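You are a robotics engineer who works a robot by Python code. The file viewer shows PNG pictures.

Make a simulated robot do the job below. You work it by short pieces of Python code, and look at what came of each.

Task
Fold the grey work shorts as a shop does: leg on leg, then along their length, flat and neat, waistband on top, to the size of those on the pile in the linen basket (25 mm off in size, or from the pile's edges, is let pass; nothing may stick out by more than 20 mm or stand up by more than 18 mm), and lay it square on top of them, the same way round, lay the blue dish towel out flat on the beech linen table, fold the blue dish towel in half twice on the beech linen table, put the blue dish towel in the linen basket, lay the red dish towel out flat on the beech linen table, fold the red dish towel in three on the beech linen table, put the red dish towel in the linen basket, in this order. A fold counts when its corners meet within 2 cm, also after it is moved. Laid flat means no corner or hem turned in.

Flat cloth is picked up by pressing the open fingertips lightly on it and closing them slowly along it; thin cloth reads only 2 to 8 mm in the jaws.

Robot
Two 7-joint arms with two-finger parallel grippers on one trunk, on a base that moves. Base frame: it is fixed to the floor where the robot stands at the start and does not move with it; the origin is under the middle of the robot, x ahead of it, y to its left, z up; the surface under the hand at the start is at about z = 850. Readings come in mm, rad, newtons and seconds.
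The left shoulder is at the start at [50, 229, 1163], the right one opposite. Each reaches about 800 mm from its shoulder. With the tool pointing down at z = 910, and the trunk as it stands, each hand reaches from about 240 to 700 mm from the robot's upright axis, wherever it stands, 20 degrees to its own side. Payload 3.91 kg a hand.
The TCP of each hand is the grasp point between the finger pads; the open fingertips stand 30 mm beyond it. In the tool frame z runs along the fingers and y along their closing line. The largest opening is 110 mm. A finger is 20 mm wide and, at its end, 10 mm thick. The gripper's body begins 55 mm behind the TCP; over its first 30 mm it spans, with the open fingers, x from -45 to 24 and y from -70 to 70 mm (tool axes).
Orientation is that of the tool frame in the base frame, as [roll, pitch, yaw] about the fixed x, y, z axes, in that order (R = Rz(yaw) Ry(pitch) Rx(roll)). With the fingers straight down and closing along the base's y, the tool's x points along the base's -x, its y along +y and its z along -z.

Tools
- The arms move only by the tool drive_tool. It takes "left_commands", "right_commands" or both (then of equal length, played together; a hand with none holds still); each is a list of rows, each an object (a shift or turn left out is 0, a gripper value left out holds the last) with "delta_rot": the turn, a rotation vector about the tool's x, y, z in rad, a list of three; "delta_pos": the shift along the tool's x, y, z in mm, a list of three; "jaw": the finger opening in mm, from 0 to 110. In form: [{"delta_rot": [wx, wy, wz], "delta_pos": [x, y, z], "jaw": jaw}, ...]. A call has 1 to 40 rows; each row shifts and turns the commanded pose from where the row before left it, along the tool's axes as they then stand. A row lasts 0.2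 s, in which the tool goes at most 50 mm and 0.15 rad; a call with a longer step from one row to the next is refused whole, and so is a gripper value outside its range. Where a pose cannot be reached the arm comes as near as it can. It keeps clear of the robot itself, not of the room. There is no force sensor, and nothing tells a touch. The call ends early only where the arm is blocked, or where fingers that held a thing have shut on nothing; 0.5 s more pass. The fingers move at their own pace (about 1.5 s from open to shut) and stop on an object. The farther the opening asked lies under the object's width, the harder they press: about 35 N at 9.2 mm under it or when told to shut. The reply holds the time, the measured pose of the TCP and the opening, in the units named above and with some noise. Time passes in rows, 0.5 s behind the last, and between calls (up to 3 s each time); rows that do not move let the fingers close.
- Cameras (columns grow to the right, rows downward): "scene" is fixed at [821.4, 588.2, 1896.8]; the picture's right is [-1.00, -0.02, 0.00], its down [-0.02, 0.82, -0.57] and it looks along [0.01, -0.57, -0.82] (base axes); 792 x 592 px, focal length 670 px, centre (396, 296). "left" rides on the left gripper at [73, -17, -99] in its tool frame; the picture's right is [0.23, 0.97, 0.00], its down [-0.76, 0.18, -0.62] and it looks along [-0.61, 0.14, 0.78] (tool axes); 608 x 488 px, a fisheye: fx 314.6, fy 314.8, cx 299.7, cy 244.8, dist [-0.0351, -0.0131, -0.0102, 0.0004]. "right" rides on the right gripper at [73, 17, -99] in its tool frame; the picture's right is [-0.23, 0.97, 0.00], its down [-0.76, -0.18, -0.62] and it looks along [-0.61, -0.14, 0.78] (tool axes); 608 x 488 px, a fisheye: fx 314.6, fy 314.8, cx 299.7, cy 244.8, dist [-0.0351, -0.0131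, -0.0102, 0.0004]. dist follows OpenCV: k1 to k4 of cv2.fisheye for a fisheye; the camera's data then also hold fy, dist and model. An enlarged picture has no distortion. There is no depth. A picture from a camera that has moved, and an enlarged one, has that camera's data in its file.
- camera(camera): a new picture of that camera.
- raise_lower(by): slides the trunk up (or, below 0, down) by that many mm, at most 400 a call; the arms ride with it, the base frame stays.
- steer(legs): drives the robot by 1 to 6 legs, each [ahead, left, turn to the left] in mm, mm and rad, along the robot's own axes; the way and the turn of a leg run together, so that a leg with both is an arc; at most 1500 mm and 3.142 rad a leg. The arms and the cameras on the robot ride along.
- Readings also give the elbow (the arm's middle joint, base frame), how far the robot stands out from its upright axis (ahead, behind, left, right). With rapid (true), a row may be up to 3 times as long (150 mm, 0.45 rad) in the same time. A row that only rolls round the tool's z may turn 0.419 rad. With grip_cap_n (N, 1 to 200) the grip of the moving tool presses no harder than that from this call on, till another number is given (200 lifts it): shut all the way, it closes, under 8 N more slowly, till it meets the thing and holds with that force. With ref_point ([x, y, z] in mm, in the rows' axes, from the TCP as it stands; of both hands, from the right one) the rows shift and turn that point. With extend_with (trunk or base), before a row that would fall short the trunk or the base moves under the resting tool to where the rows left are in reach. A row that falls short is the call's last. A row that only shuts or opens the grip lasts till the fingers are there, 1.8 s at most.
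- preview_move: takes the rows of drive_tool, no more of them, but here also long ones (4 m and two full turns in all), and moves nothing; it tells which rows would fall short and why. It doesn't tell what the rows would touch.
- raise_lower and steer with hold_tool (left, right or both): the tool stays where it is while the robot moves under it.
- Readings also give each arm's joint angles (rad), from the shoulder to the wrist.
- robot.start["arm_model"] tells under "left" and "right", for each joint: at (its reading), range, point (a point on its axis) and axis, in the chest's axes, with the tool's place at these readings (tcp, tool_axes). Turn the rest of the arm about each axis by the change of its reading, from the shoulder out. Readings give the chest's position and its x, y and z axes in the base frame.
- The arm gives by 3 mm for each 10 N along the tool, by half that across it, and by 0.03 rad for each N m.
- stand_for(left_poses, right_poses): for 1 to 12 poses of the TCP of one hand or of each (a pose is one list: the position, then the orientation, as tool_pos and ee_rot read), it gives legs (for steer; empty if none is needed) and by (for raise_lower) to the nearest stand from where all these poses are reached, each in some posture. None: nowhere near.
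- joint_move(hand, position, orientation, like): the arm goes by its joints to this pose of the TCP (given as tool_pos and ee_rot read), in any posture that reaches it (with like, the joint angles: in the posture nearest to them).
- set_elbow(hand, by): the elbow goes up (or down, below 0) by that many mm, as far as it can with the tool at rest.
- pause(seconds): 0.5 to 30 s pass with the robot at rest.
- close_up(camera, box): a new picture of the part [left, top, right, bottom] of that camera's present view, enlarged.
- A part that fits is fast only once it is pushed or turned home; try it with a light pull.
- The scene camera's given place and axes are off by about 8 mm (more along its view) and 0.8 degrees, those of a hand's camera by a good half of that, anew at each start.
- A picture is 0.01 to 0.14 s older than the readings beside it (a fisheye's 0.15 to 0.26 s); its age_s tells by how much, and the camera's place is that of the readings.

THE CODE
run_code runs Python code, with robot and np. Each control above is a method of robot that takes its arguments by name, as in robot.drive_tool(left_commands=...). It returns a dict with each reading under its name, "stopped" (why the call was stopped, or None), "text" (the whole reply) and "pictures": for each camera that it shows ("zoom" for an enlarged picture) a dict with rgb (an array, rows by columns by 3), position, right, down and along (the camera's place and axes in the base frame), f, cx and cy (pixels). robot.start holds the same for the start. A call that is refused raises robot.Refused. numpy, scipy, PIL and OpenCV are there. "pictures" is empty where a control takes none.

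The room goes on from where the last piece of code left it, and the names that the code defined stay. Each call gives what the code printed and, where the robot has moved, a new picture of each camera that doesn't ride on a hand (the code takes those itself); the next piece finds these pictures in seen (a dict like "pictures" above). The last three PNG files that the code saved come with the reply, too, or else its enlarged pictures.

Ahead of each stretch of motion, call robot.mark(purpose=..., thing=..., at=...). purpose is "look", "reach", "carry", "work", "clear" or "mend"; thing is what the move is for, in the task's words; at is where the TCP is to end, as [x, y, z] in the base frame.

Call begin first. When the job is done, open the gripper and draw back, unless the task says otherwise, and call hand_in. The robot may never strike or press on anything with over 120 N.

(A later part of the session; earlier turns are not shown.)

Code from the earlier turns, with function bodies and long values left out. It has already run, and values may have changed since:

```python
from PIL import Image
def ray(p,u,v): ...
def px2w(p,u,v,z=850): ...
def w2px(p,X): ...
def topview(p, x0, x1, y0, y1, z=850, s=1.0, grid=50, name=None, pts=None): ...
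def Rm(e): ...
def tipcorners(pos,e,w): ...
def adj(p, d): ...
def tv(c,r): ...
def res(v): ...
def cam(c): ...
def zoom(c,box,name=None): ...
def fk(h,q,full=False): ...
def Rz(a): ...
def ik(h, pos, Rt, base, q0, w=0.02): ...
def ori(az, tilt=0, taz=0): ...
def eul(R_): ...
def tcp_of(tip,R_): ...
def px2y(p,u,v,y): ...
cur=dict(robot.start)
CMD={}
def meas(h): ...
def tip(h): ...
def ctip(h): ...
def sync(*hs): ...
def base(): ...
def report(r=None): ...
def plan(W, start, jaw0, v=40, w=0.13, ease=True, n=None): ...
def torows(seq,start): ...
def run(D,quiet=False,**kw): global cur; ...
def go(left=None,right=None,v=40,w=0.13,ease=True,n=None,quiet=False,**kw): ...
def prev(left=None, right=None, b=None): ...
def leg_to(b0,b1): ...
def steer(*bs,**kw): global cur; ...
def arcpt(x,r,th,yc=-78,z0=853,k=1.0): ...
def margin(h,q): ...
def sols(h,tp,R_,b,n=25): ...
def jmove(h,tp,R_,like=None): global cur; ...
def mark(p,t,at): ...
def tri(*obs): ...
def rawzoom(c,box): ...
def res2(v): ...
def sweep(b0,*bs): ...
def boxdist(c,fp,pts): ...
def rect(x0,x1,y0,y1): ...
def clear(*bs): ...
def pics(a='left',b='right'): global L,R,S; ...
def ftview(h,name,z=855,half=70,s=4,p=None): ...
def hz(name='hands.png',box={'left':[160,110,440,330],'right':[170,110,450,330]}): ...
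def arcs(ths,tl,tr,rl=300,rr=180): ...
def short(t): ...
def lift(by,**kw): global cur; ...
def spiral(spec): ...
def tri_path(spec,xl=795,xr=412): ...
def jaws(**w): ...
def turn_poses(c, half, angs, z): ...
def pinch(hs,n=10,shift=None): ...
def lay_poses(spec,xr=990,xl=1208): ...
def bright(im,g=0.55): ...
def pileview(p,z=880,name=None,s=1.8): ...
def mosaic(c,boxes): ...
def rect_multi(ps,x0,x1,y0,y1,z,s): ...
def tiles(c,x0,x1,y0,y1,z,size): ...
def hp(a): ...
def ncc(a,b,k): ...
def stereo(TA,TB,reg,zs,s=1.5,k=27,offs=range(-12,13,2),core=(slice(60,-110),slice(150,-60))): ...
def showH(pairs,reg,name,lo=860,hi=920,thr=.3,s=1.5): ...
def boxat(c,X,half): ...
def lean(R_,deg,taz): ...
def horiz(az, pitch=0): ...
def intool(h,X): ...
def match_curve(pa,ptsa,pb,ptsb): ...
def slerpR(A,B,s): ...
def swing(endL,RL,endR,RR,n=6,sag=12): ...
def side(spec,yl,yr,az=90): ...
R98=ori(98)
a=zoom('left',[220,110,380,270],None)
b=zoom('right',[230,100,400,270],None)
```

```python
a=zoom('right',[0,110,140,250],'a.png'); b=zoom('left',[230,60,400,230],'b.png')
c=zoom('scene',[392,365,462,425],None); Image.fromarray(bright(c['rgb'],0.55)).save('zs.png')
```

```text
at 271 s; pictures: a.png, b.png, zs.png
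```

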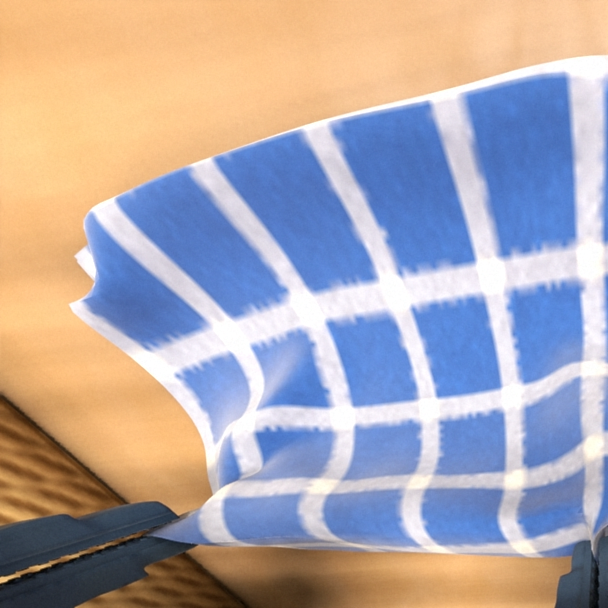

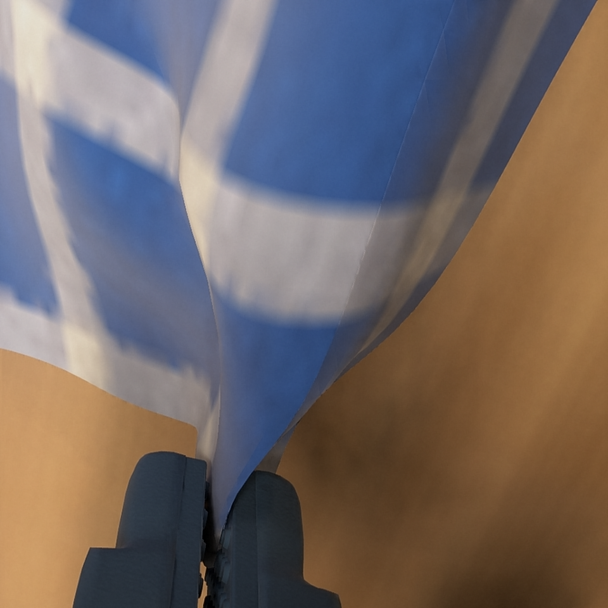

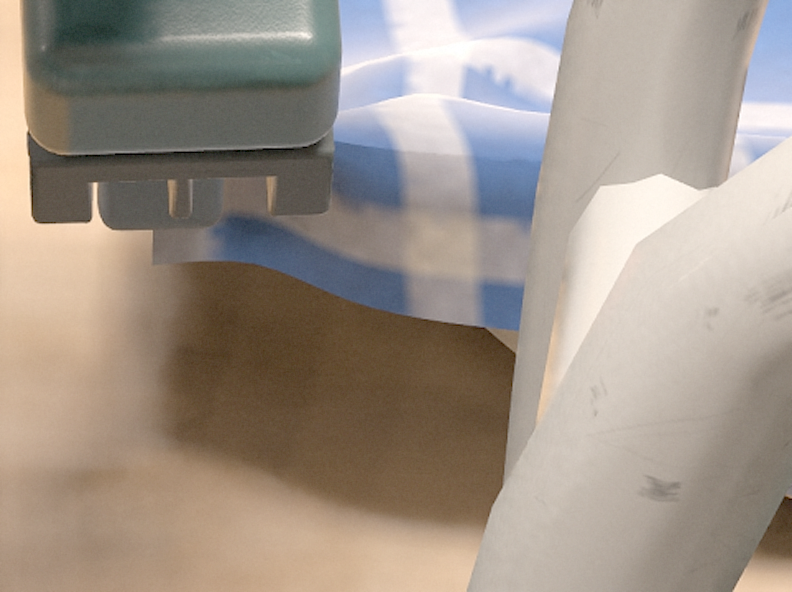

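```python
go(left=[([822,35,960],ori(4)),([824,15,1005],ori(4))],right=[([584,65,975],R98),([585,30,1030],R98)],v=22)
pics()
c=zoom('scene',[370,310,520,460],None); Image.fromarray(bright(c['rgb'],0.7)).save('zs.png')
```

```text
left tip [ 825.2   16.5 1004.1] err [ 1.2  1.5 -0.9] rot 0.5 w 2.5 q [1.724, 0.639, -1.567, 1.84, -1.421, 1.632, -0.293]
right tip [ 585.7   30.1 1029.8] err [ 0.7  0.1 -0.2] rot 0.2 w 2.3 q [2.054, 0.579, -1.881, 1.859, -1.196, 1.436, 1.045]
base [ 702.2  449.2  -90.4 1163.3] t 272.8 stopped None
at 273 s; pictures: scene, hands.png, zs.png
```

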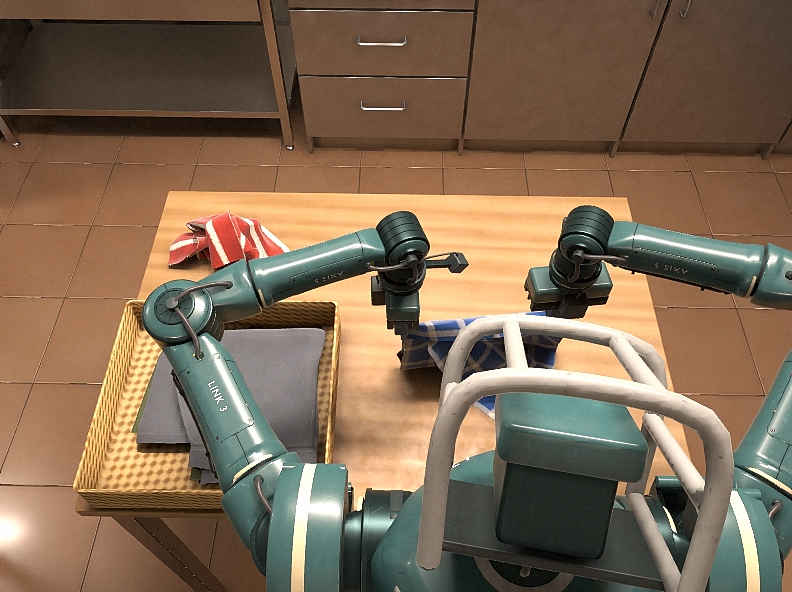

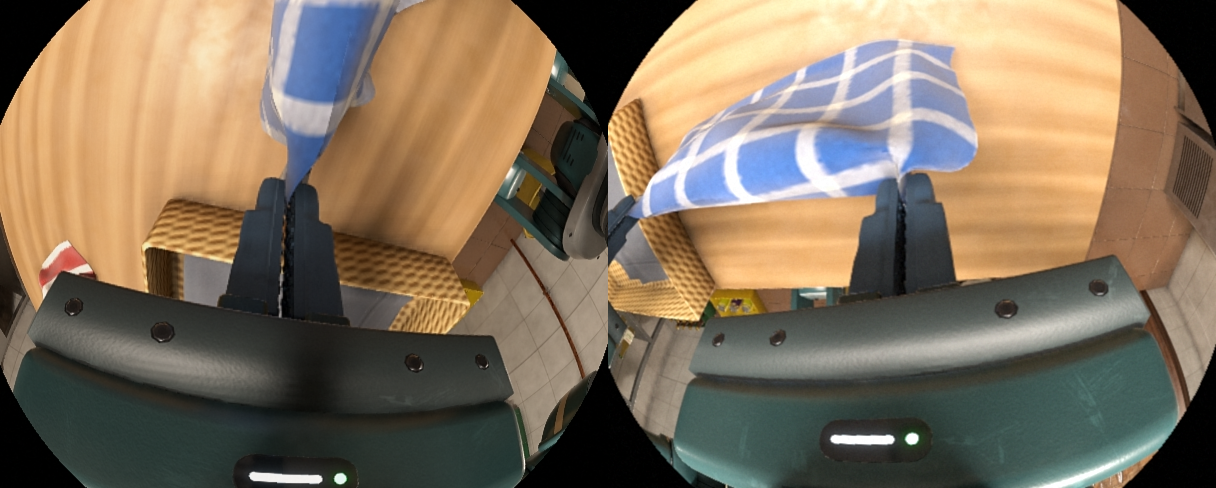

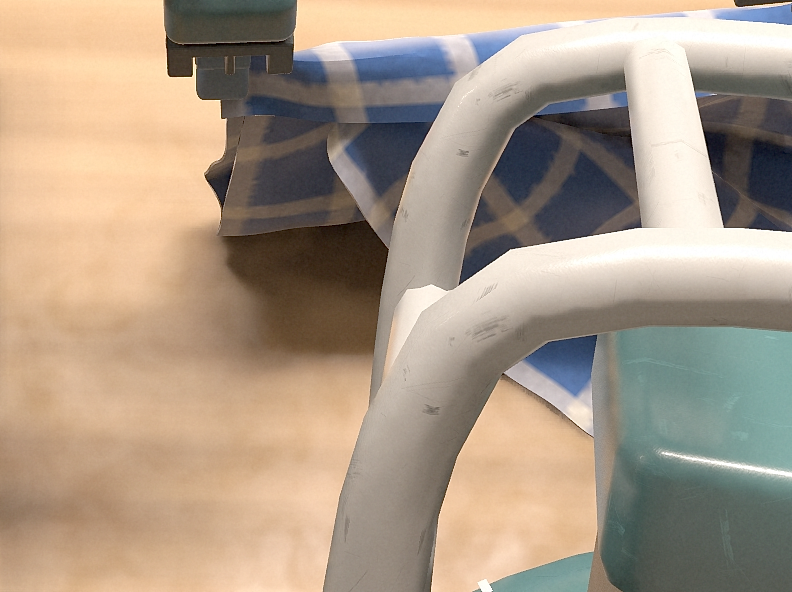

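```python
print(np.linalg.norm(ctip('left')-ctip('right')))
for RR,nm in((ori(98,40,-90),'fwd'),(ori(98,40,-45),'diag'),(ori(60,40,-60),'diag60')):
  for RL,nl in((horiz(180,25),'180'),(horiz(205,25),'205')):
    Lw,Rw=swing([780,-20,1140],RL,[690,-20,1360],RR,n=6,sag=8)
    print(nm,nl,short(prev(Lw,Rw)))
```

```text
240.77167607507323
fwd 180 every row is in reach
fwd 205 every row is in reach
diag 180 every row is in reach
diag 205 every row is in reach
diag60 180 every row is in reach
diag60 205 every row is in reach
at 273 s; pictures: scene
```

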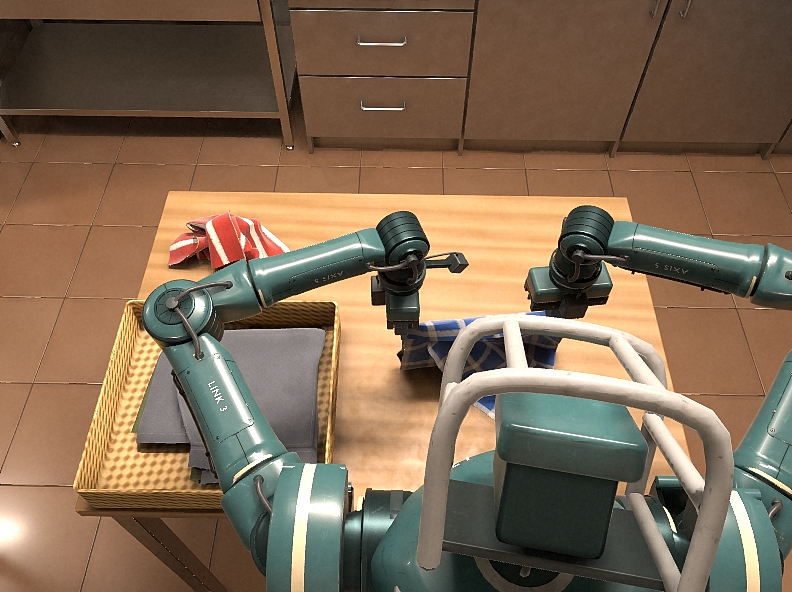

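```python
RRh=ori(98,40,-60); RLh=horiz(185,25)
Lw,Rw=swing([785,-20,1145],RLh,[695,-20,1362],RRh,n=6,sag=8)
mark('mend','blue dish towel',[812,-18,1158])
print(short(prev(Lw,Rw)))
go(Lw,Rw,v=36,w=0.12)
pics()
```

```text
every row is in reach
left tip [ 786.   -19.7 1145.6] err [1.  0.3 0.6] rot 0.3 w 2.5 q [1.417, 0.977, -1.127, 1.799, -0.845, 1.004, -0.778]
right tip [ 695.6  -21.9 1360.3] err [ 0.6 -1.9 -1.7] rot 0.4 w 2.3 q [2.45, 0.354, -1.56, 1.363, -1.182, 1.435, 0.99]
base [ 702.1  449.2  -90.4 1162.1] t 276.0 stopped None
at 277 s; pictures: scene, hands.png
```

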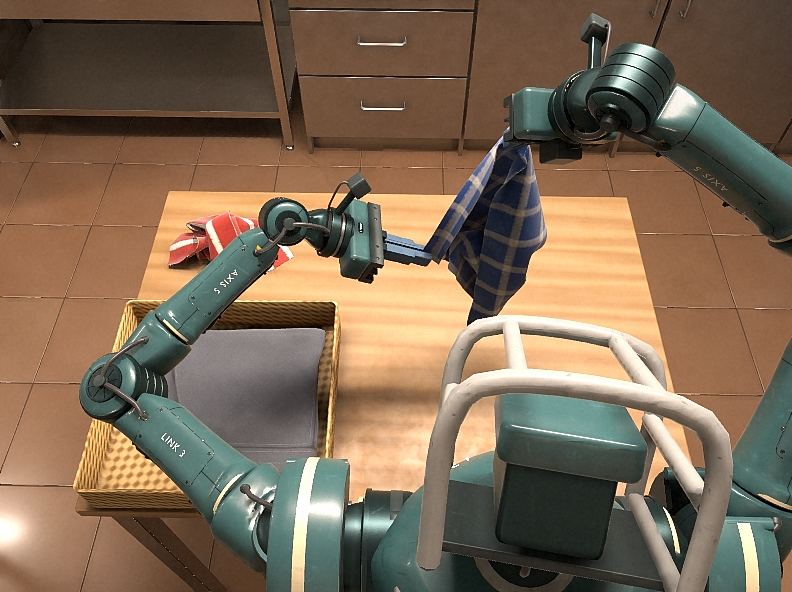

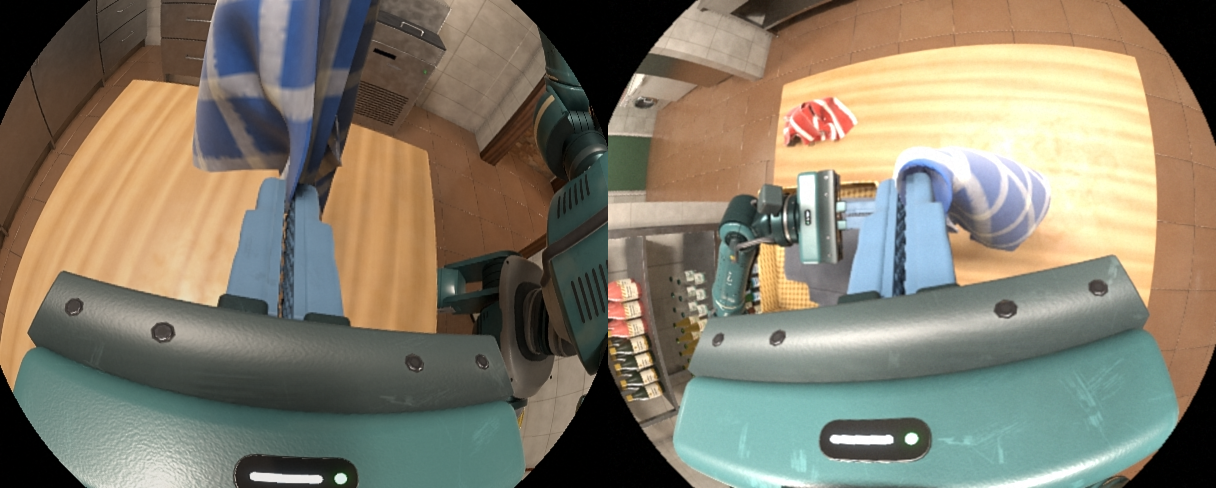

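```python
zoom('scene',[380,120,600,340],'zs.png'); zoom('scene',[400,220,490,290],'zs2.png'); c=zoom('left',[180,20,400,240],None); Image.fromarray(bright(c['rgb'],0.75)).save('b.png')
```

```text
at 279 s; pictures: zs.png, zs2.png, b.png
```

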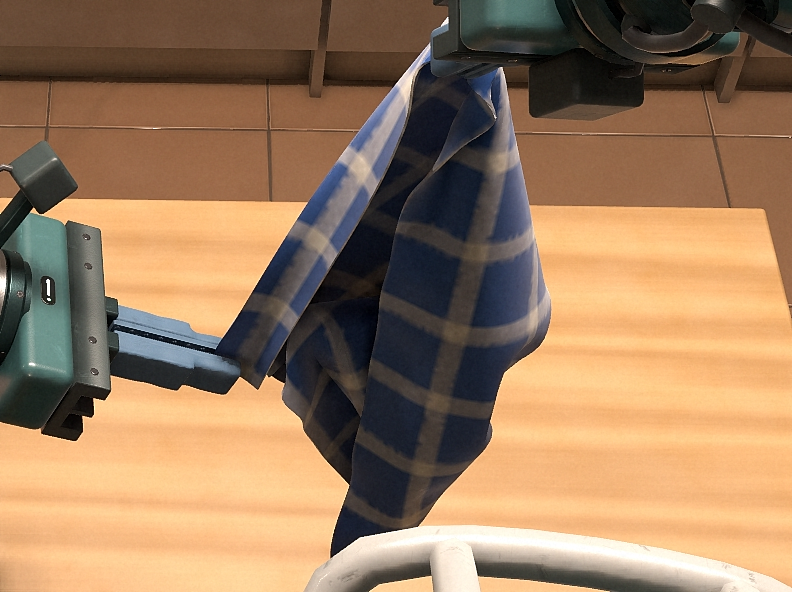

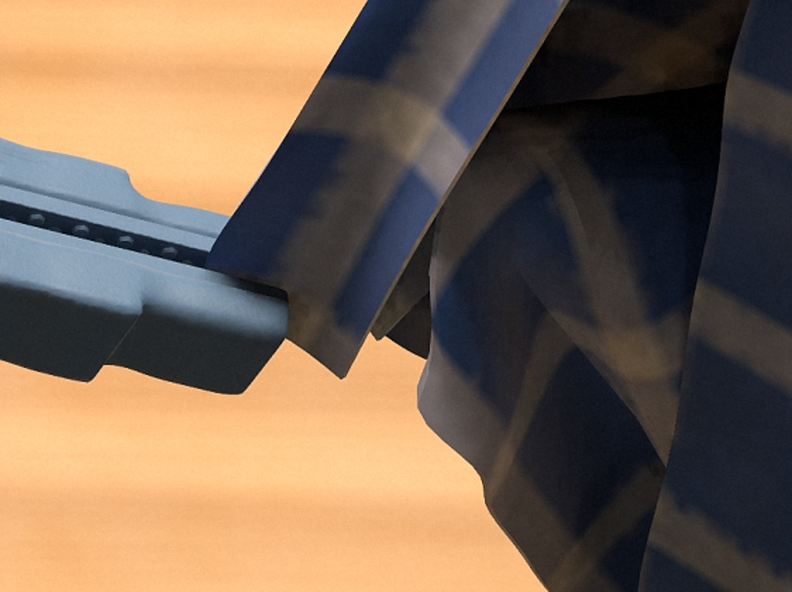

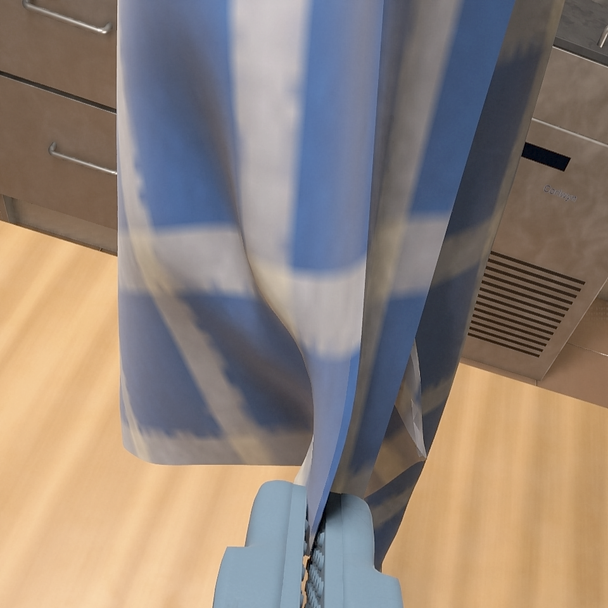

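```python
jaws(left=30); report()
pics()
zoom('scene',[380,120,600,340],'zs.png')
```

```text
left tip [ 786.   -19.  1143.7] err [ 1.   1.  -1.3] rot 0.1 w 29.7 q [1.419, 0.979, -1.131, 1.805, -0.852, 1.004, -0.773]
right tip [ 694.5  -21.8 1361.6] err [-0.5 -1.8 -0.4] rot 0.3 w 2.3 q [2.452, 0.358, -1.56, 1.365, -1.183, 1.435, 0.99]
base [ 702.   449.2  -90.4 1162.1] t 279.4 stopped None
at 281 s; pictures: scene, hands.png, zs.png
```

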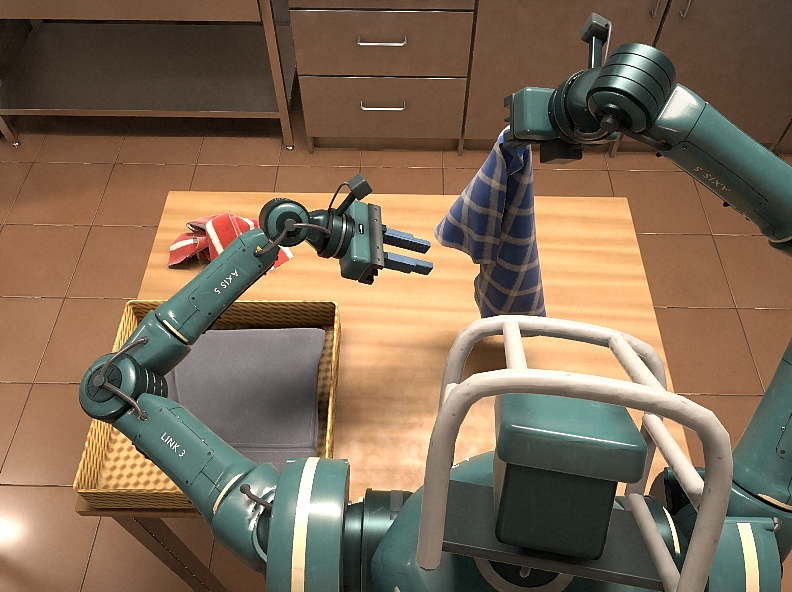

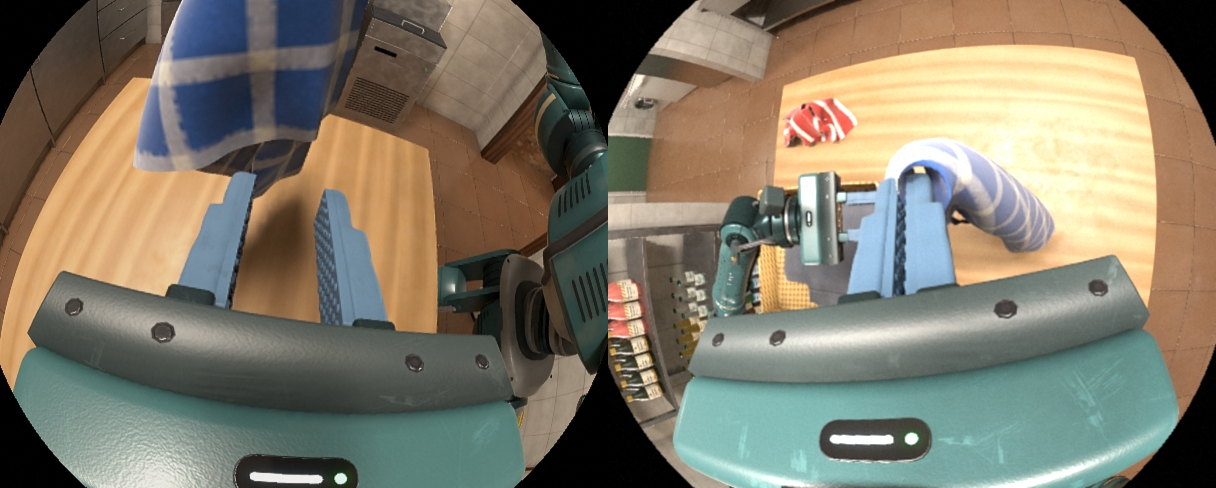

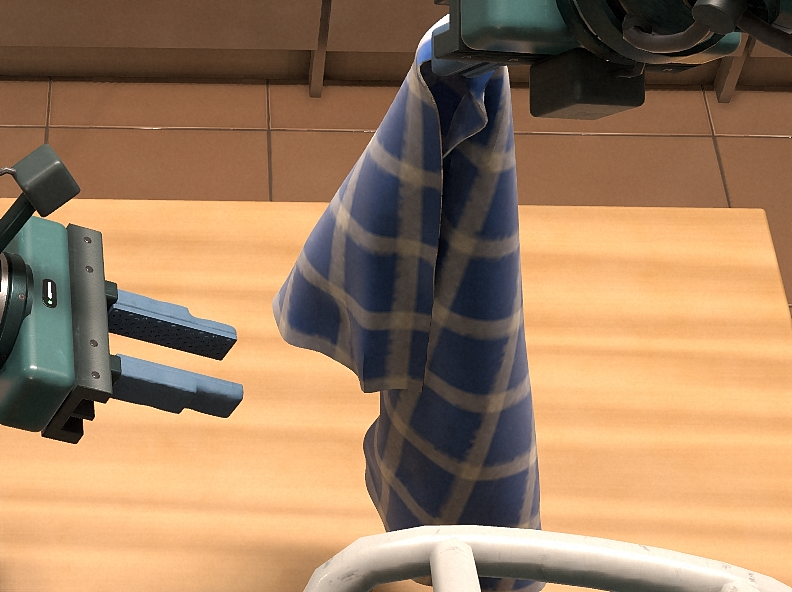

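```python
ZS=zoom('scene',[440,225,530,292],'zs.png'); ZL=zoom('left',[200,50,380,230],None); Image.fromarray(bright(ZL['rgb'],0.7)).save('b.png')
```

```text
at 284 s; pictures: zs.png, b.png
```

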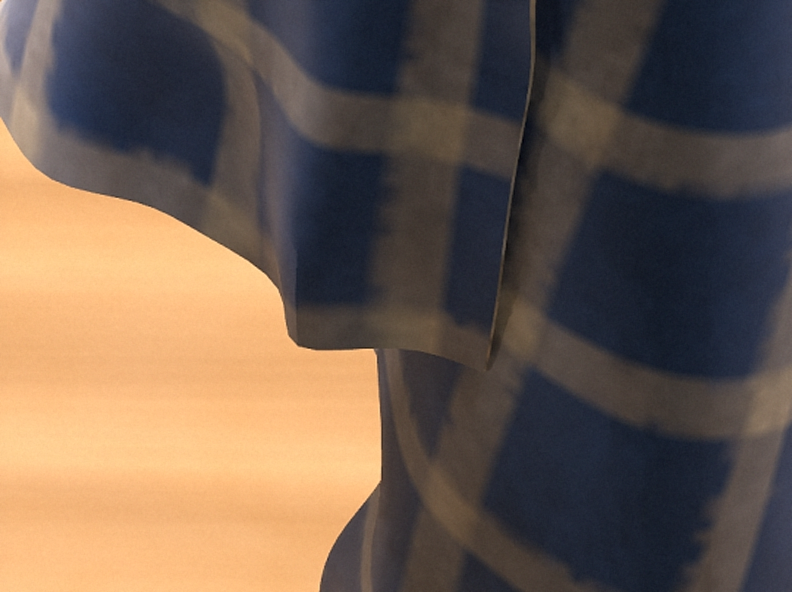

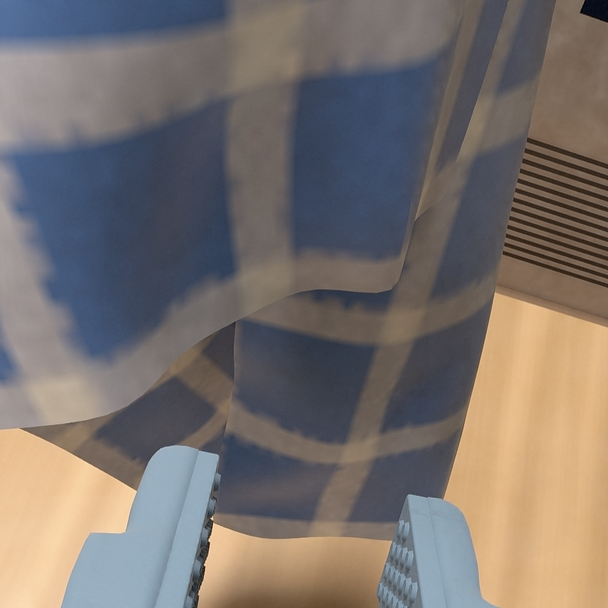

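```python
for a,b in(((298,345),(395,288)),((490,370),(418,220)),((222,237),(268,303)),((22,150),(70,422)),((520,150),(468,25))):
    print(tri((ZS,*a),(ZL,*b)))
ZR=zoom('right',[270,120,460,310],'r.png')
print(tip('right'),tip('left'))
```

```text
(array([ 716.5,  -11.7, 1138.2]), array([0.6, 0.6]))
(array([ 684.8,   -9.8, 1133.2]), array([0.3, 0.3]))
(array([ 727.8,  -36.5, 1135.3]), array([0.3, 0.3]))
(array([ 759.5,  -68.1, 1120.5]), array([0.8, 0.8]))
(array([ 686.5,  -14.8, 1178.6]), array([3.9, 3.9]))
[ 694.467  -21.834 1361.581] [ 786.031  -18.951 1143.682]
at 284 s; pictures: r.png
```

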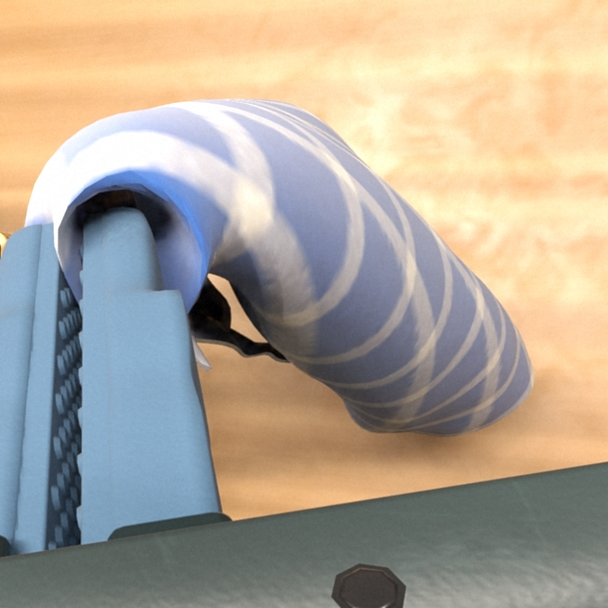

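```python
print(cur["right joints allow a turn about the tool's z of"],cur["left joints allow a turn about the tool's z of"])
for RR in (ori(0,35,-80),ori(-10,35,-90),ori(0,25,-90)):
    Rw=[([700,-35,1362],slerpR(RRh,RR,.5)),([705,-50,1362],RR)]
    print(short(prev(None,Rw)))
for az in(240,255,270):
    Lw=[([815,20,1145],horiz(210,20)),([760,60,1145],horiz(az,15)),([715,-45,1145],horiz(az,15))]
    print(az,short(prev(Lw,None)))
```

```text
Traceback (most recent call last):
  File "code139", line 1, in <module>
    print(cur["right joints allow a turn about the tool's z of"],cur["left joints allow a turn about the tool's z of"])
          ~~~^^^^^^^^^^^^^^^^^^^^^^^^^^^^^^^^^^^^^^^^^^^^^^^^^^^
KeyError: "right joints allow a turn about the tool's z of"
at 284 s; pictures: none, as the robot has not moved
```

```python
print([k for k in cur if 'allow' in k])
for RR in (ori(0,35,-80),ori(-10,35,-90),ori(0,25,-90)):
    Rw=[([700,-35,1362],slerpR(RRh,RR,.5)),([705,-50,1362],RR)]
    print(short(prev(None,Rw)))
for az in(240,255,270):
    Lw=[([815,20,1145],horiz(210,20)),([760,60,1145],horiz(az,15)),([715,-45,1145],horiz(az,15))]
    print(az,short(prev(Lw,None)))
```

```text
["left joints allow a turn about the tool's z of"]
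every row is in reach
every row is in reach
every row is in reach
240 left hand would fall short: row 2, 3 (row 2: joint 4 at its end (1 is at the shoulder); short by 50.0 mm and 0.314 rad
255 left hand would fall short: row 2, 3 (row 2: joint 4 at its end (1 is at the shoulder); short by 62.0 mm and 0.541 rad
270 left hand would fall short: row 2, 3 (row 2: joint 4 at its end (1 is at the shoulder); short by 72.0 mm and 0.785 rad
at 284 s; pictures: scene
```

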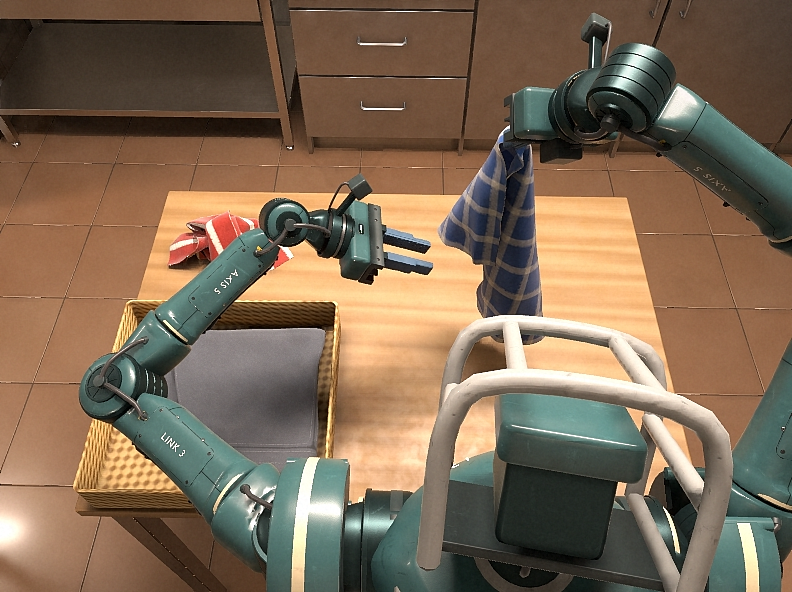

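```python
for RR in (ori(-10,40,-90),ori(-20,40,-90),ori(-30,40,-90)):
    Rw=[([680,-100,1362],slerpR(RRh,RR,.5)),([660,-180,1362],RR)]
    print(short(prev(None,Rw)))
for az in(225,240,255,270):
    d=np.array([np.cos(np.radians(az)),np.sin(np.radians(az)),0]); C=np.array([670,-170,1145.])
    Lw=[([790,-40,1145],horiz(205,20)),(C-90*d,horiz(az,15)),(C+20*d,horiz(az,15))]
    print(az,short(prev(Lw,None)))
```

```text
every row is in reach
every row is in reach
every row is in reach
225 every row is in reach
240 every row is in reach
255 every row is in reach
270 every row is in reach
at 284 s; pictures: scene
```

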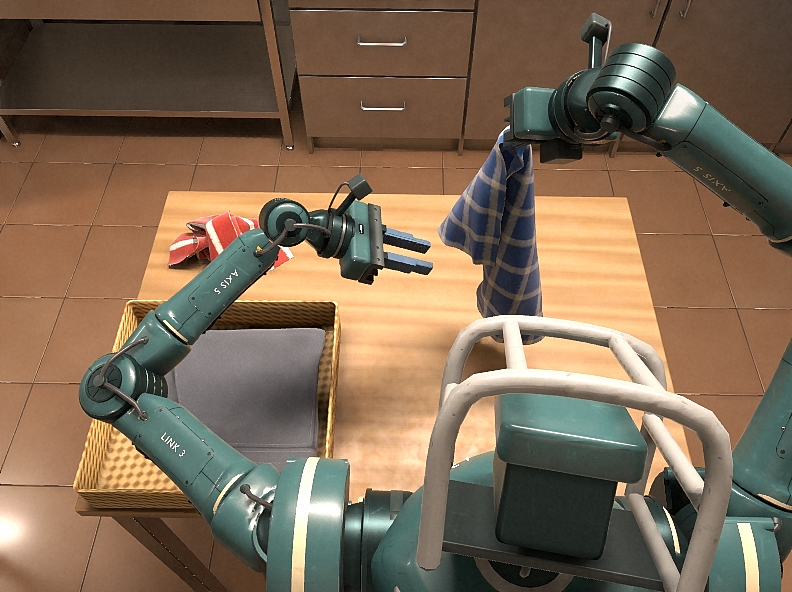

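```python
RR2=ori(-20,40,-90)
Rw=[([695,-100,1365],slerpR(RRh,RR2,.5)),([690,-175,1365],RR2)]
Lw=[([785,-35,1143],horiz(205,20),26),([765,-70,1140],horiz(232,15),22)]
print(short(prev(Lw,Rw)))
mark('mend','blue dish towel',[712,-150,1150])
go(Lw,Rw,v=30,w=0.12)
pics()
zoom('scene',[400,40,620,300],'zs.png')
```

```text
every row is in reach
left tip [ 765.5  -68.7 1139. ] err [ 0.5  1.3 -1. ] rot 0.2 w 23.7 q [1.401, 0.958, -1.258, 2.236, -2.477, 0.756, 0.958]
right tip [ 689.2 -176.1 1363.9] err [-0.8 -1.1 -1.1] rot 0.2 w 2.3 q [2.3, -0.291, -1.854, 0.162, -1.274, 1.553, 2.363]
base [ 701.9  449.1  -90.4 1162.9] t 287.6 stopped None
at 289 s; pictures: scene, hands.png, zs.png
```

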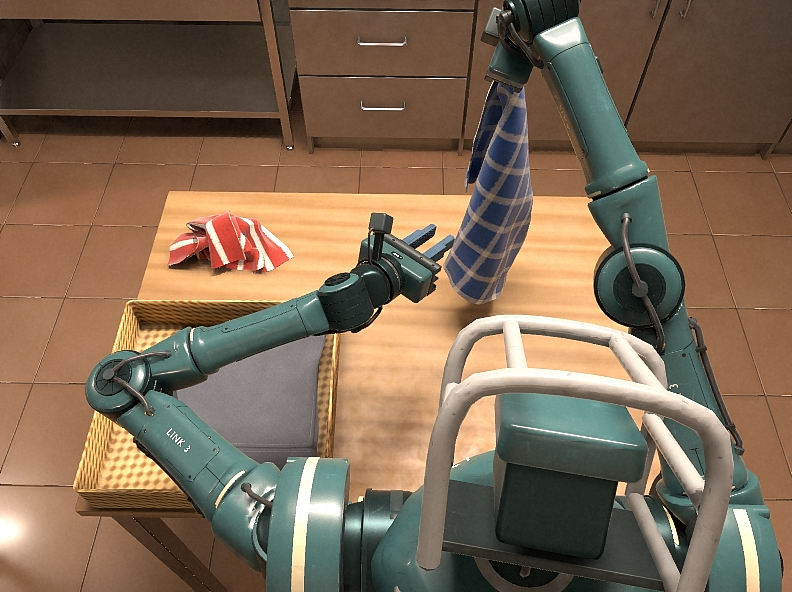

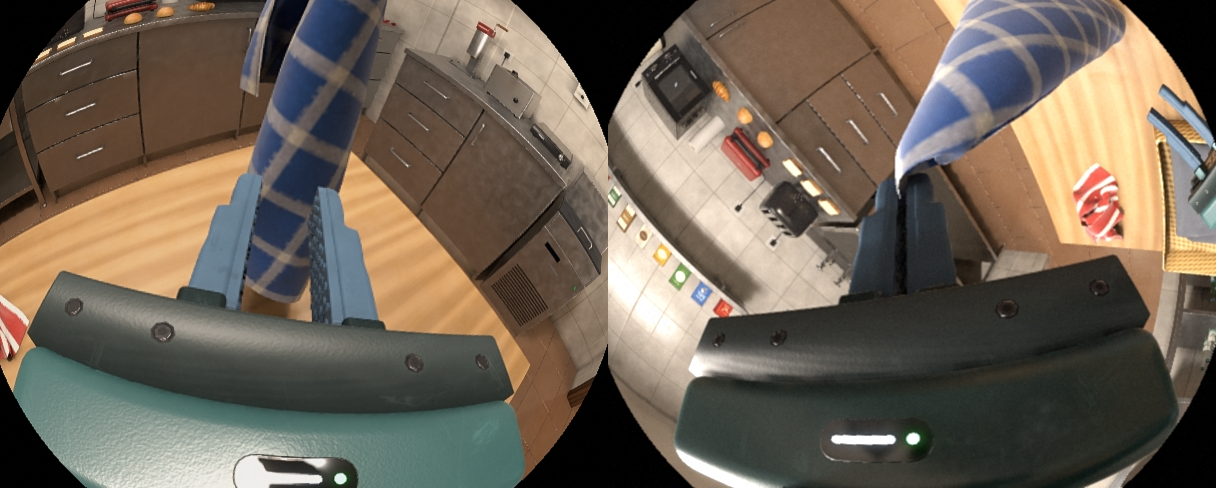

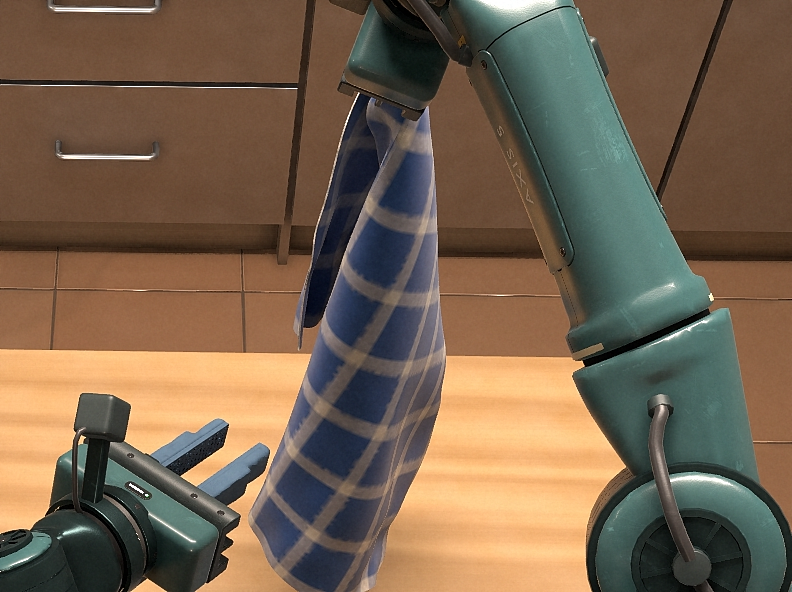

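```python
ZS=zoom('scene',[435,135,515,205],'zs.png'); ZL=zoom('left',[200,10,320,130],None); Image.fromarray(bright(ZL['rgb'],0.8)).save('b.png')
```

```text
at 290 s; pictures: zs.png, b.png
```

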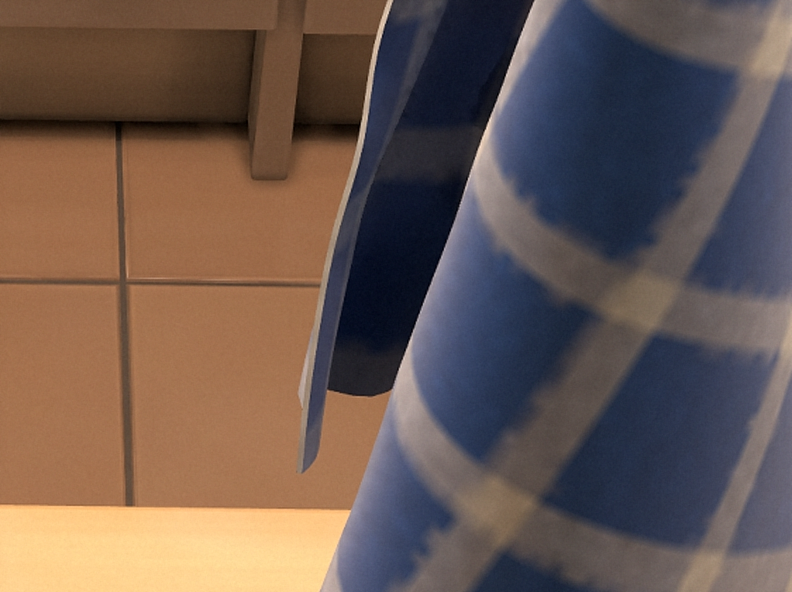

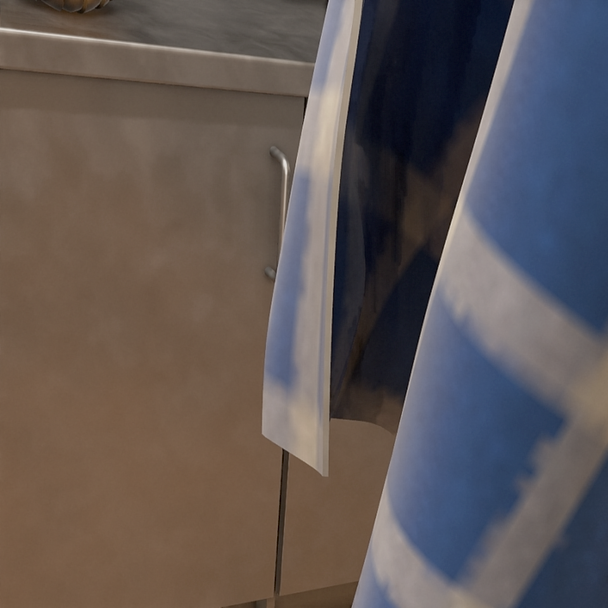

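```python
Cn=tri((ZS,301,473),(ZL,326,475)); Cr=tri((ZS,297,395),(ZL,262,434)); print(Cn,Cr)
print(tri((ZS,400,400),(ZL,385,500)), tri((ZS,483,150),(ZL,462,215)))
print(intool('left',Cn[0]))
```

```text
(array([ 726.2, -163.3, 1136.1]), array([3.1, 3.1])) (array([ 726.1, -189.4, 1131. ]), array([3.8, 3.8]))
(array([ 702. , -184.8, 1123.4]), array([5.1, 5.1])) (array([ 690.1, -191.8, 1179.5]), array([6.6, 6.6]))
[ 22.6 -27.4  96.1]
at 290 s; pictures: none, as the robot has not moved
```

```python
RLc=horiz(260,8)
Lw=[([742,-105,1142],horiz(252,11),22),([731,-138,1143],RLc,22)]
print(short(prev(Lw,None)))
go(left=Lw,v=22,w=0.12)
L=cam('left')
ZS=zoom('scene',[425,150,505,220],'zs.png'); ZL=zoom('left',[220,80,370,230],None); Image.fromarray(bright(ZL['rgb'],0.8)).save('b.png')
```

```text
every row is in reach
left tip [ 731.8 -136.5 1141.3] err [ 0.8  1.5 -1.7] rot 0.1 w 23.7 q [1.951, 0.464, -1.95, 2.019, -2.864, 1.258, 1.864]
right tip [ 689.2 -176.1 1363.8] err [-0.8 -1.1 -1.2] rot 0.2 w 2.3 q [2.3, -0.286, -1.847, 0.169, -1.281, 1.555, 2.365]
base [ 702.2  449.   -90.4 1163.1] t 291.8 stopped None
at 293 s; pictures: scene, zs.png, b.png
```

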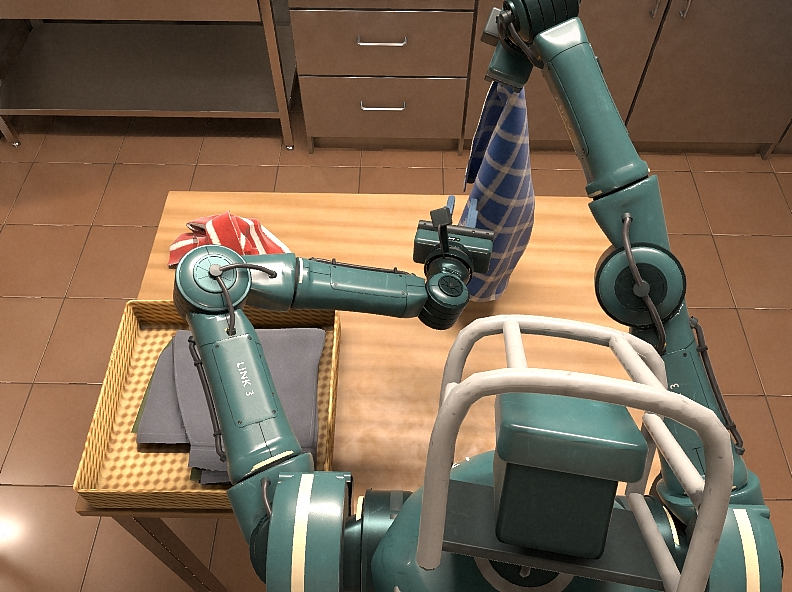

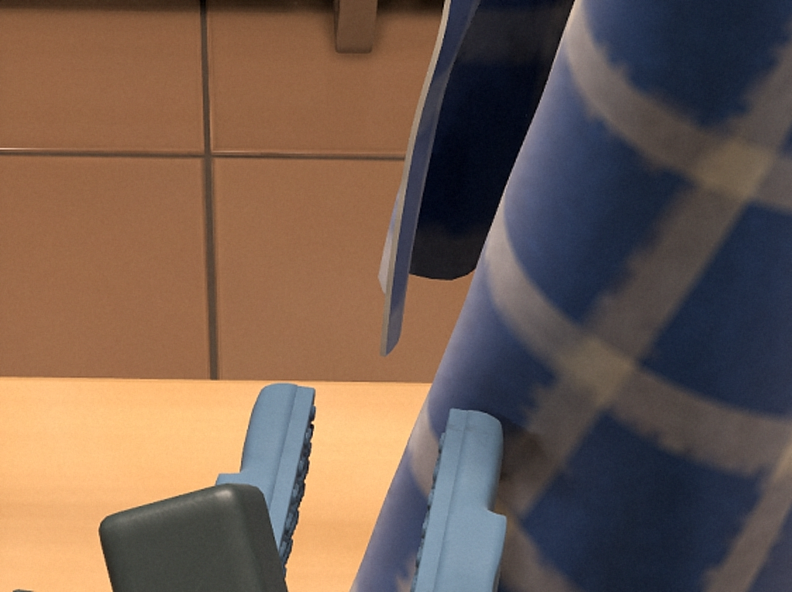

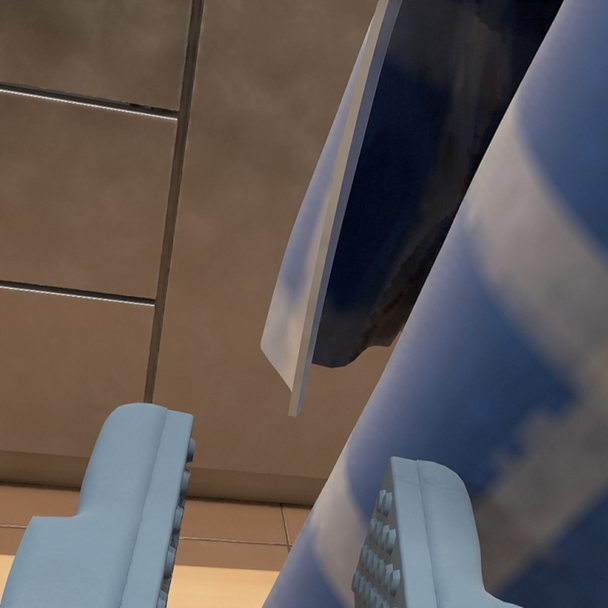

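```python
go(left=[([727,-186,1143],RLc,22)],v=14)
ZS=zoom('scene',[425,140,505,210],'zs.png'); ZL=zoom('left',[210,110,380,280],None); Image.fromarray(bright(ZL['rgb'],0.8)).save('b.png')
```

```text
left tip [ 728.1 -184.9 1141.2] err [ 1.1  1.1 -1.8] rot 0.2 w 23.7 q [1.936, 0.417, -1.972, 1.831, -2.864, 1.115, 1.852]
right tip [ 689.5 -176.  1363.7] err [-0.5 -1.  -1.3] rot 0.2 w 2.3 q [2.302, -0.283, -1.847, 0.18, -1.281, 1.553, 2.372]
base [ 702.2  449.   -90.4 1163.2] t 295.0 stopped None
at 296 s; pictures: scene, zs.png, b.png
```

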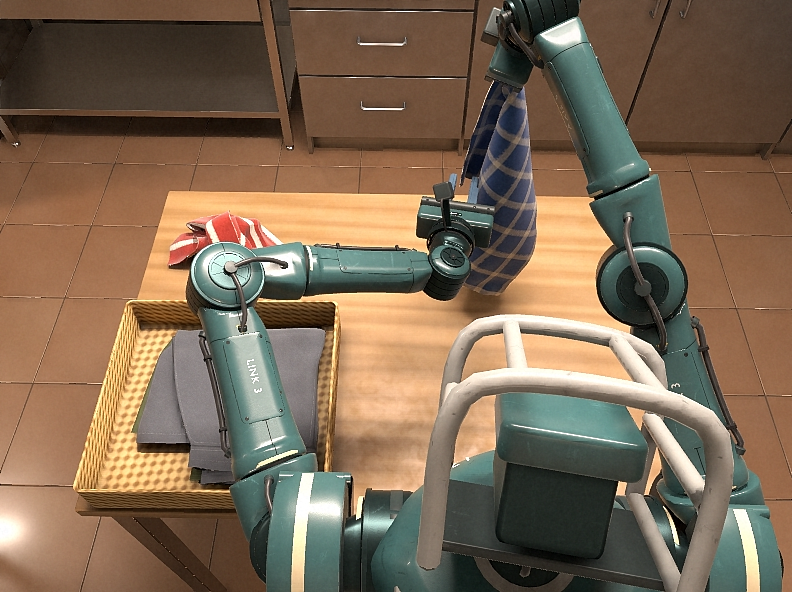

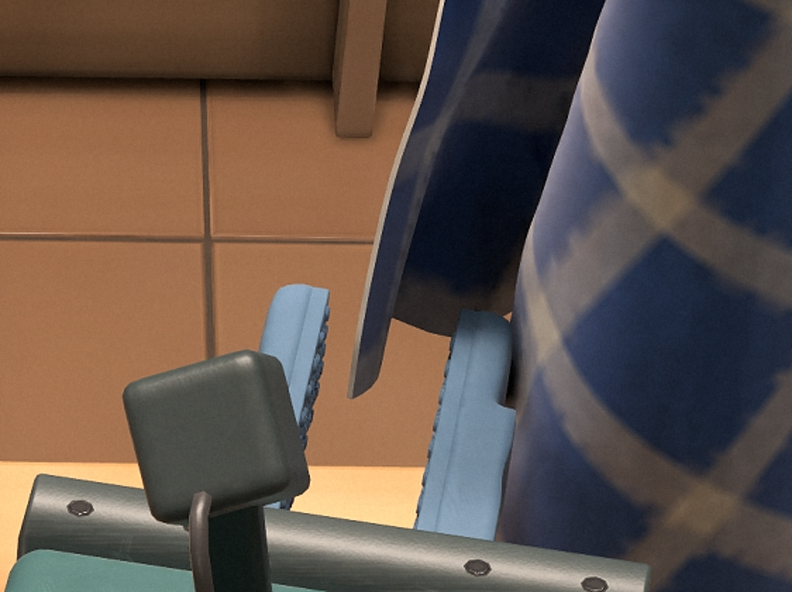

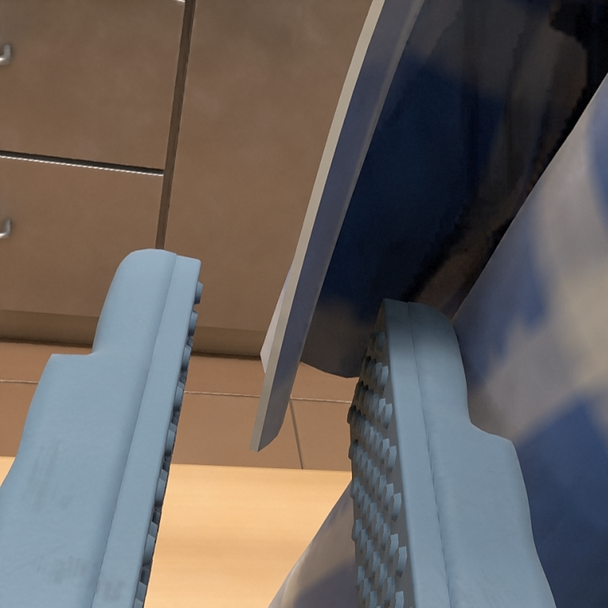

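```python
go(left=[([728,-189,1143],RLc,14),([728,-189,1143],RLc,0)],n=3,ease=False,quiet=True)
jaws(left=0); report()
ZL=zoom('left',[210,110,380,280],None); Image.fromarray(bright(ZL['rgb'],0.8)).save('b.png')
```

```text
left tip [ 728.9 -187.4 1141.6] err [ 0.9  1.6 -1.4] rot 0.1 w 1.8 q [1.934, 0.419, -1.972, 1.822, -2.866, 1.105, 1.848]
right tip [ 689.3 -176.  1363.8] err [-0.7 -1.  -1.2] rot 0.2 w 2.3 q [2.302, -0.283, -1.847, 0.182, -1.281, 1.553, 2.372]
base [ 702.1  449.   -90.4 1163.2] t 298.7 stopped None
at 299 s; pictures: scene, b.png
```

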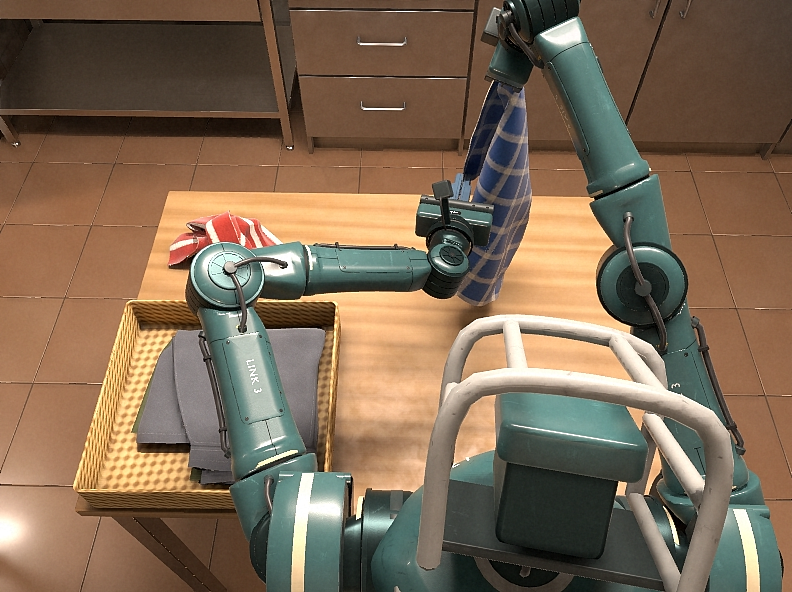

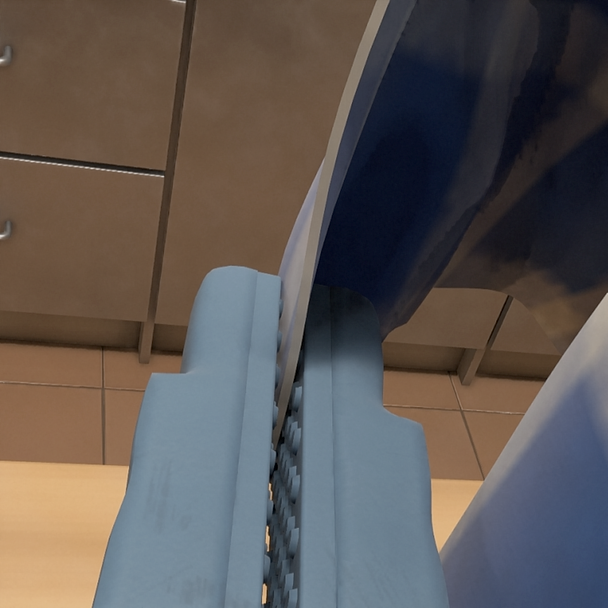

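```python
print(np.linalg.norm(ctip('left')-ctip('right')))
XL,XR=822,592
def dr(spec):
    return [([XL,y,z],ori(0,tl_,-90)) for y,z,tl_,tr_ in spec],[([XR,y+8,z],ori(90,tr_,-90)) for y,z,tl_,tr_ in spec]
for y0,t0 in((170,15),(170,30),(140,15),(140,0)):
    Lw,Rw=swing([XL,0,1300],ori(0,30,-90),[XR,8,1300],ori(90,30,-90),n=6,sag=10)
    L2,R2=dr([(y0-60,1295,20,20),(y0,1275,t0,t0),(y0-10,1240,t0,t0),(y0-80,1180,10,10),(y0-170,1110,5,0),(y0-250,1055,5,0),(y0-285,1030,5,0)])
    print(y0,t0,short(prev(Lw+L2,Rw+R2)))
```

```text
225.6634662500778
170 15 every row is in reach
170 30 right hand would fall short: row 9 (row 9: the arm would meet the robot's body; short by 35.0 mm and 0.0 rad
140 15 every row is in reach
140 0 every row is in reach
at 301 s; pictures: scene
```

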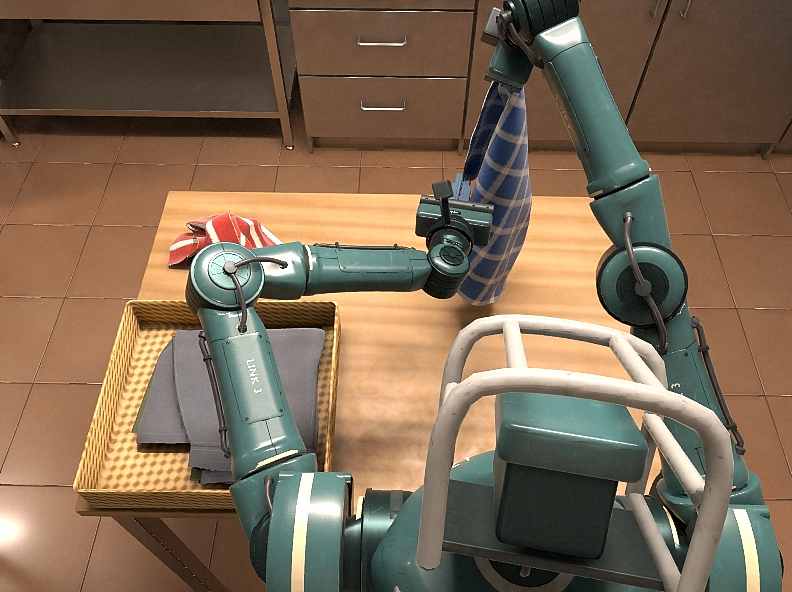

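```python
mark('work','blue dish towel',[707,20,1325])
Lw,Rw=swing([XL,0,1305],ori(0,20,-90),[XR,8,1305],ori(90,20,-90),n=6,sag=10)
print(short(prev(Lw,Rw)))
go(Lw,Rw,v=36,w=0.12)
pics()
```

```text
every row is in reach
left tip [ 822.3    1.2 1303.6] err [ 0.3  1.2 -1.4] rot 0.1 w 1.8 q [2.62, 0.449, -1.913, 1.435, -0.958, 1.656, -0.66]
right tip [ 592.2    6.9 1304.4] err [ 0.2 -1.1 -0.6] rot 0.3 w 2.3 q [2.438, 0.447, -1.627, 1.422, -1.121, 1.803, 1.012]
base [ 702.2  449.   -90.4 1162.5] t 305.3 stopped None
at 306 s; pictures: scene, hands.png
```

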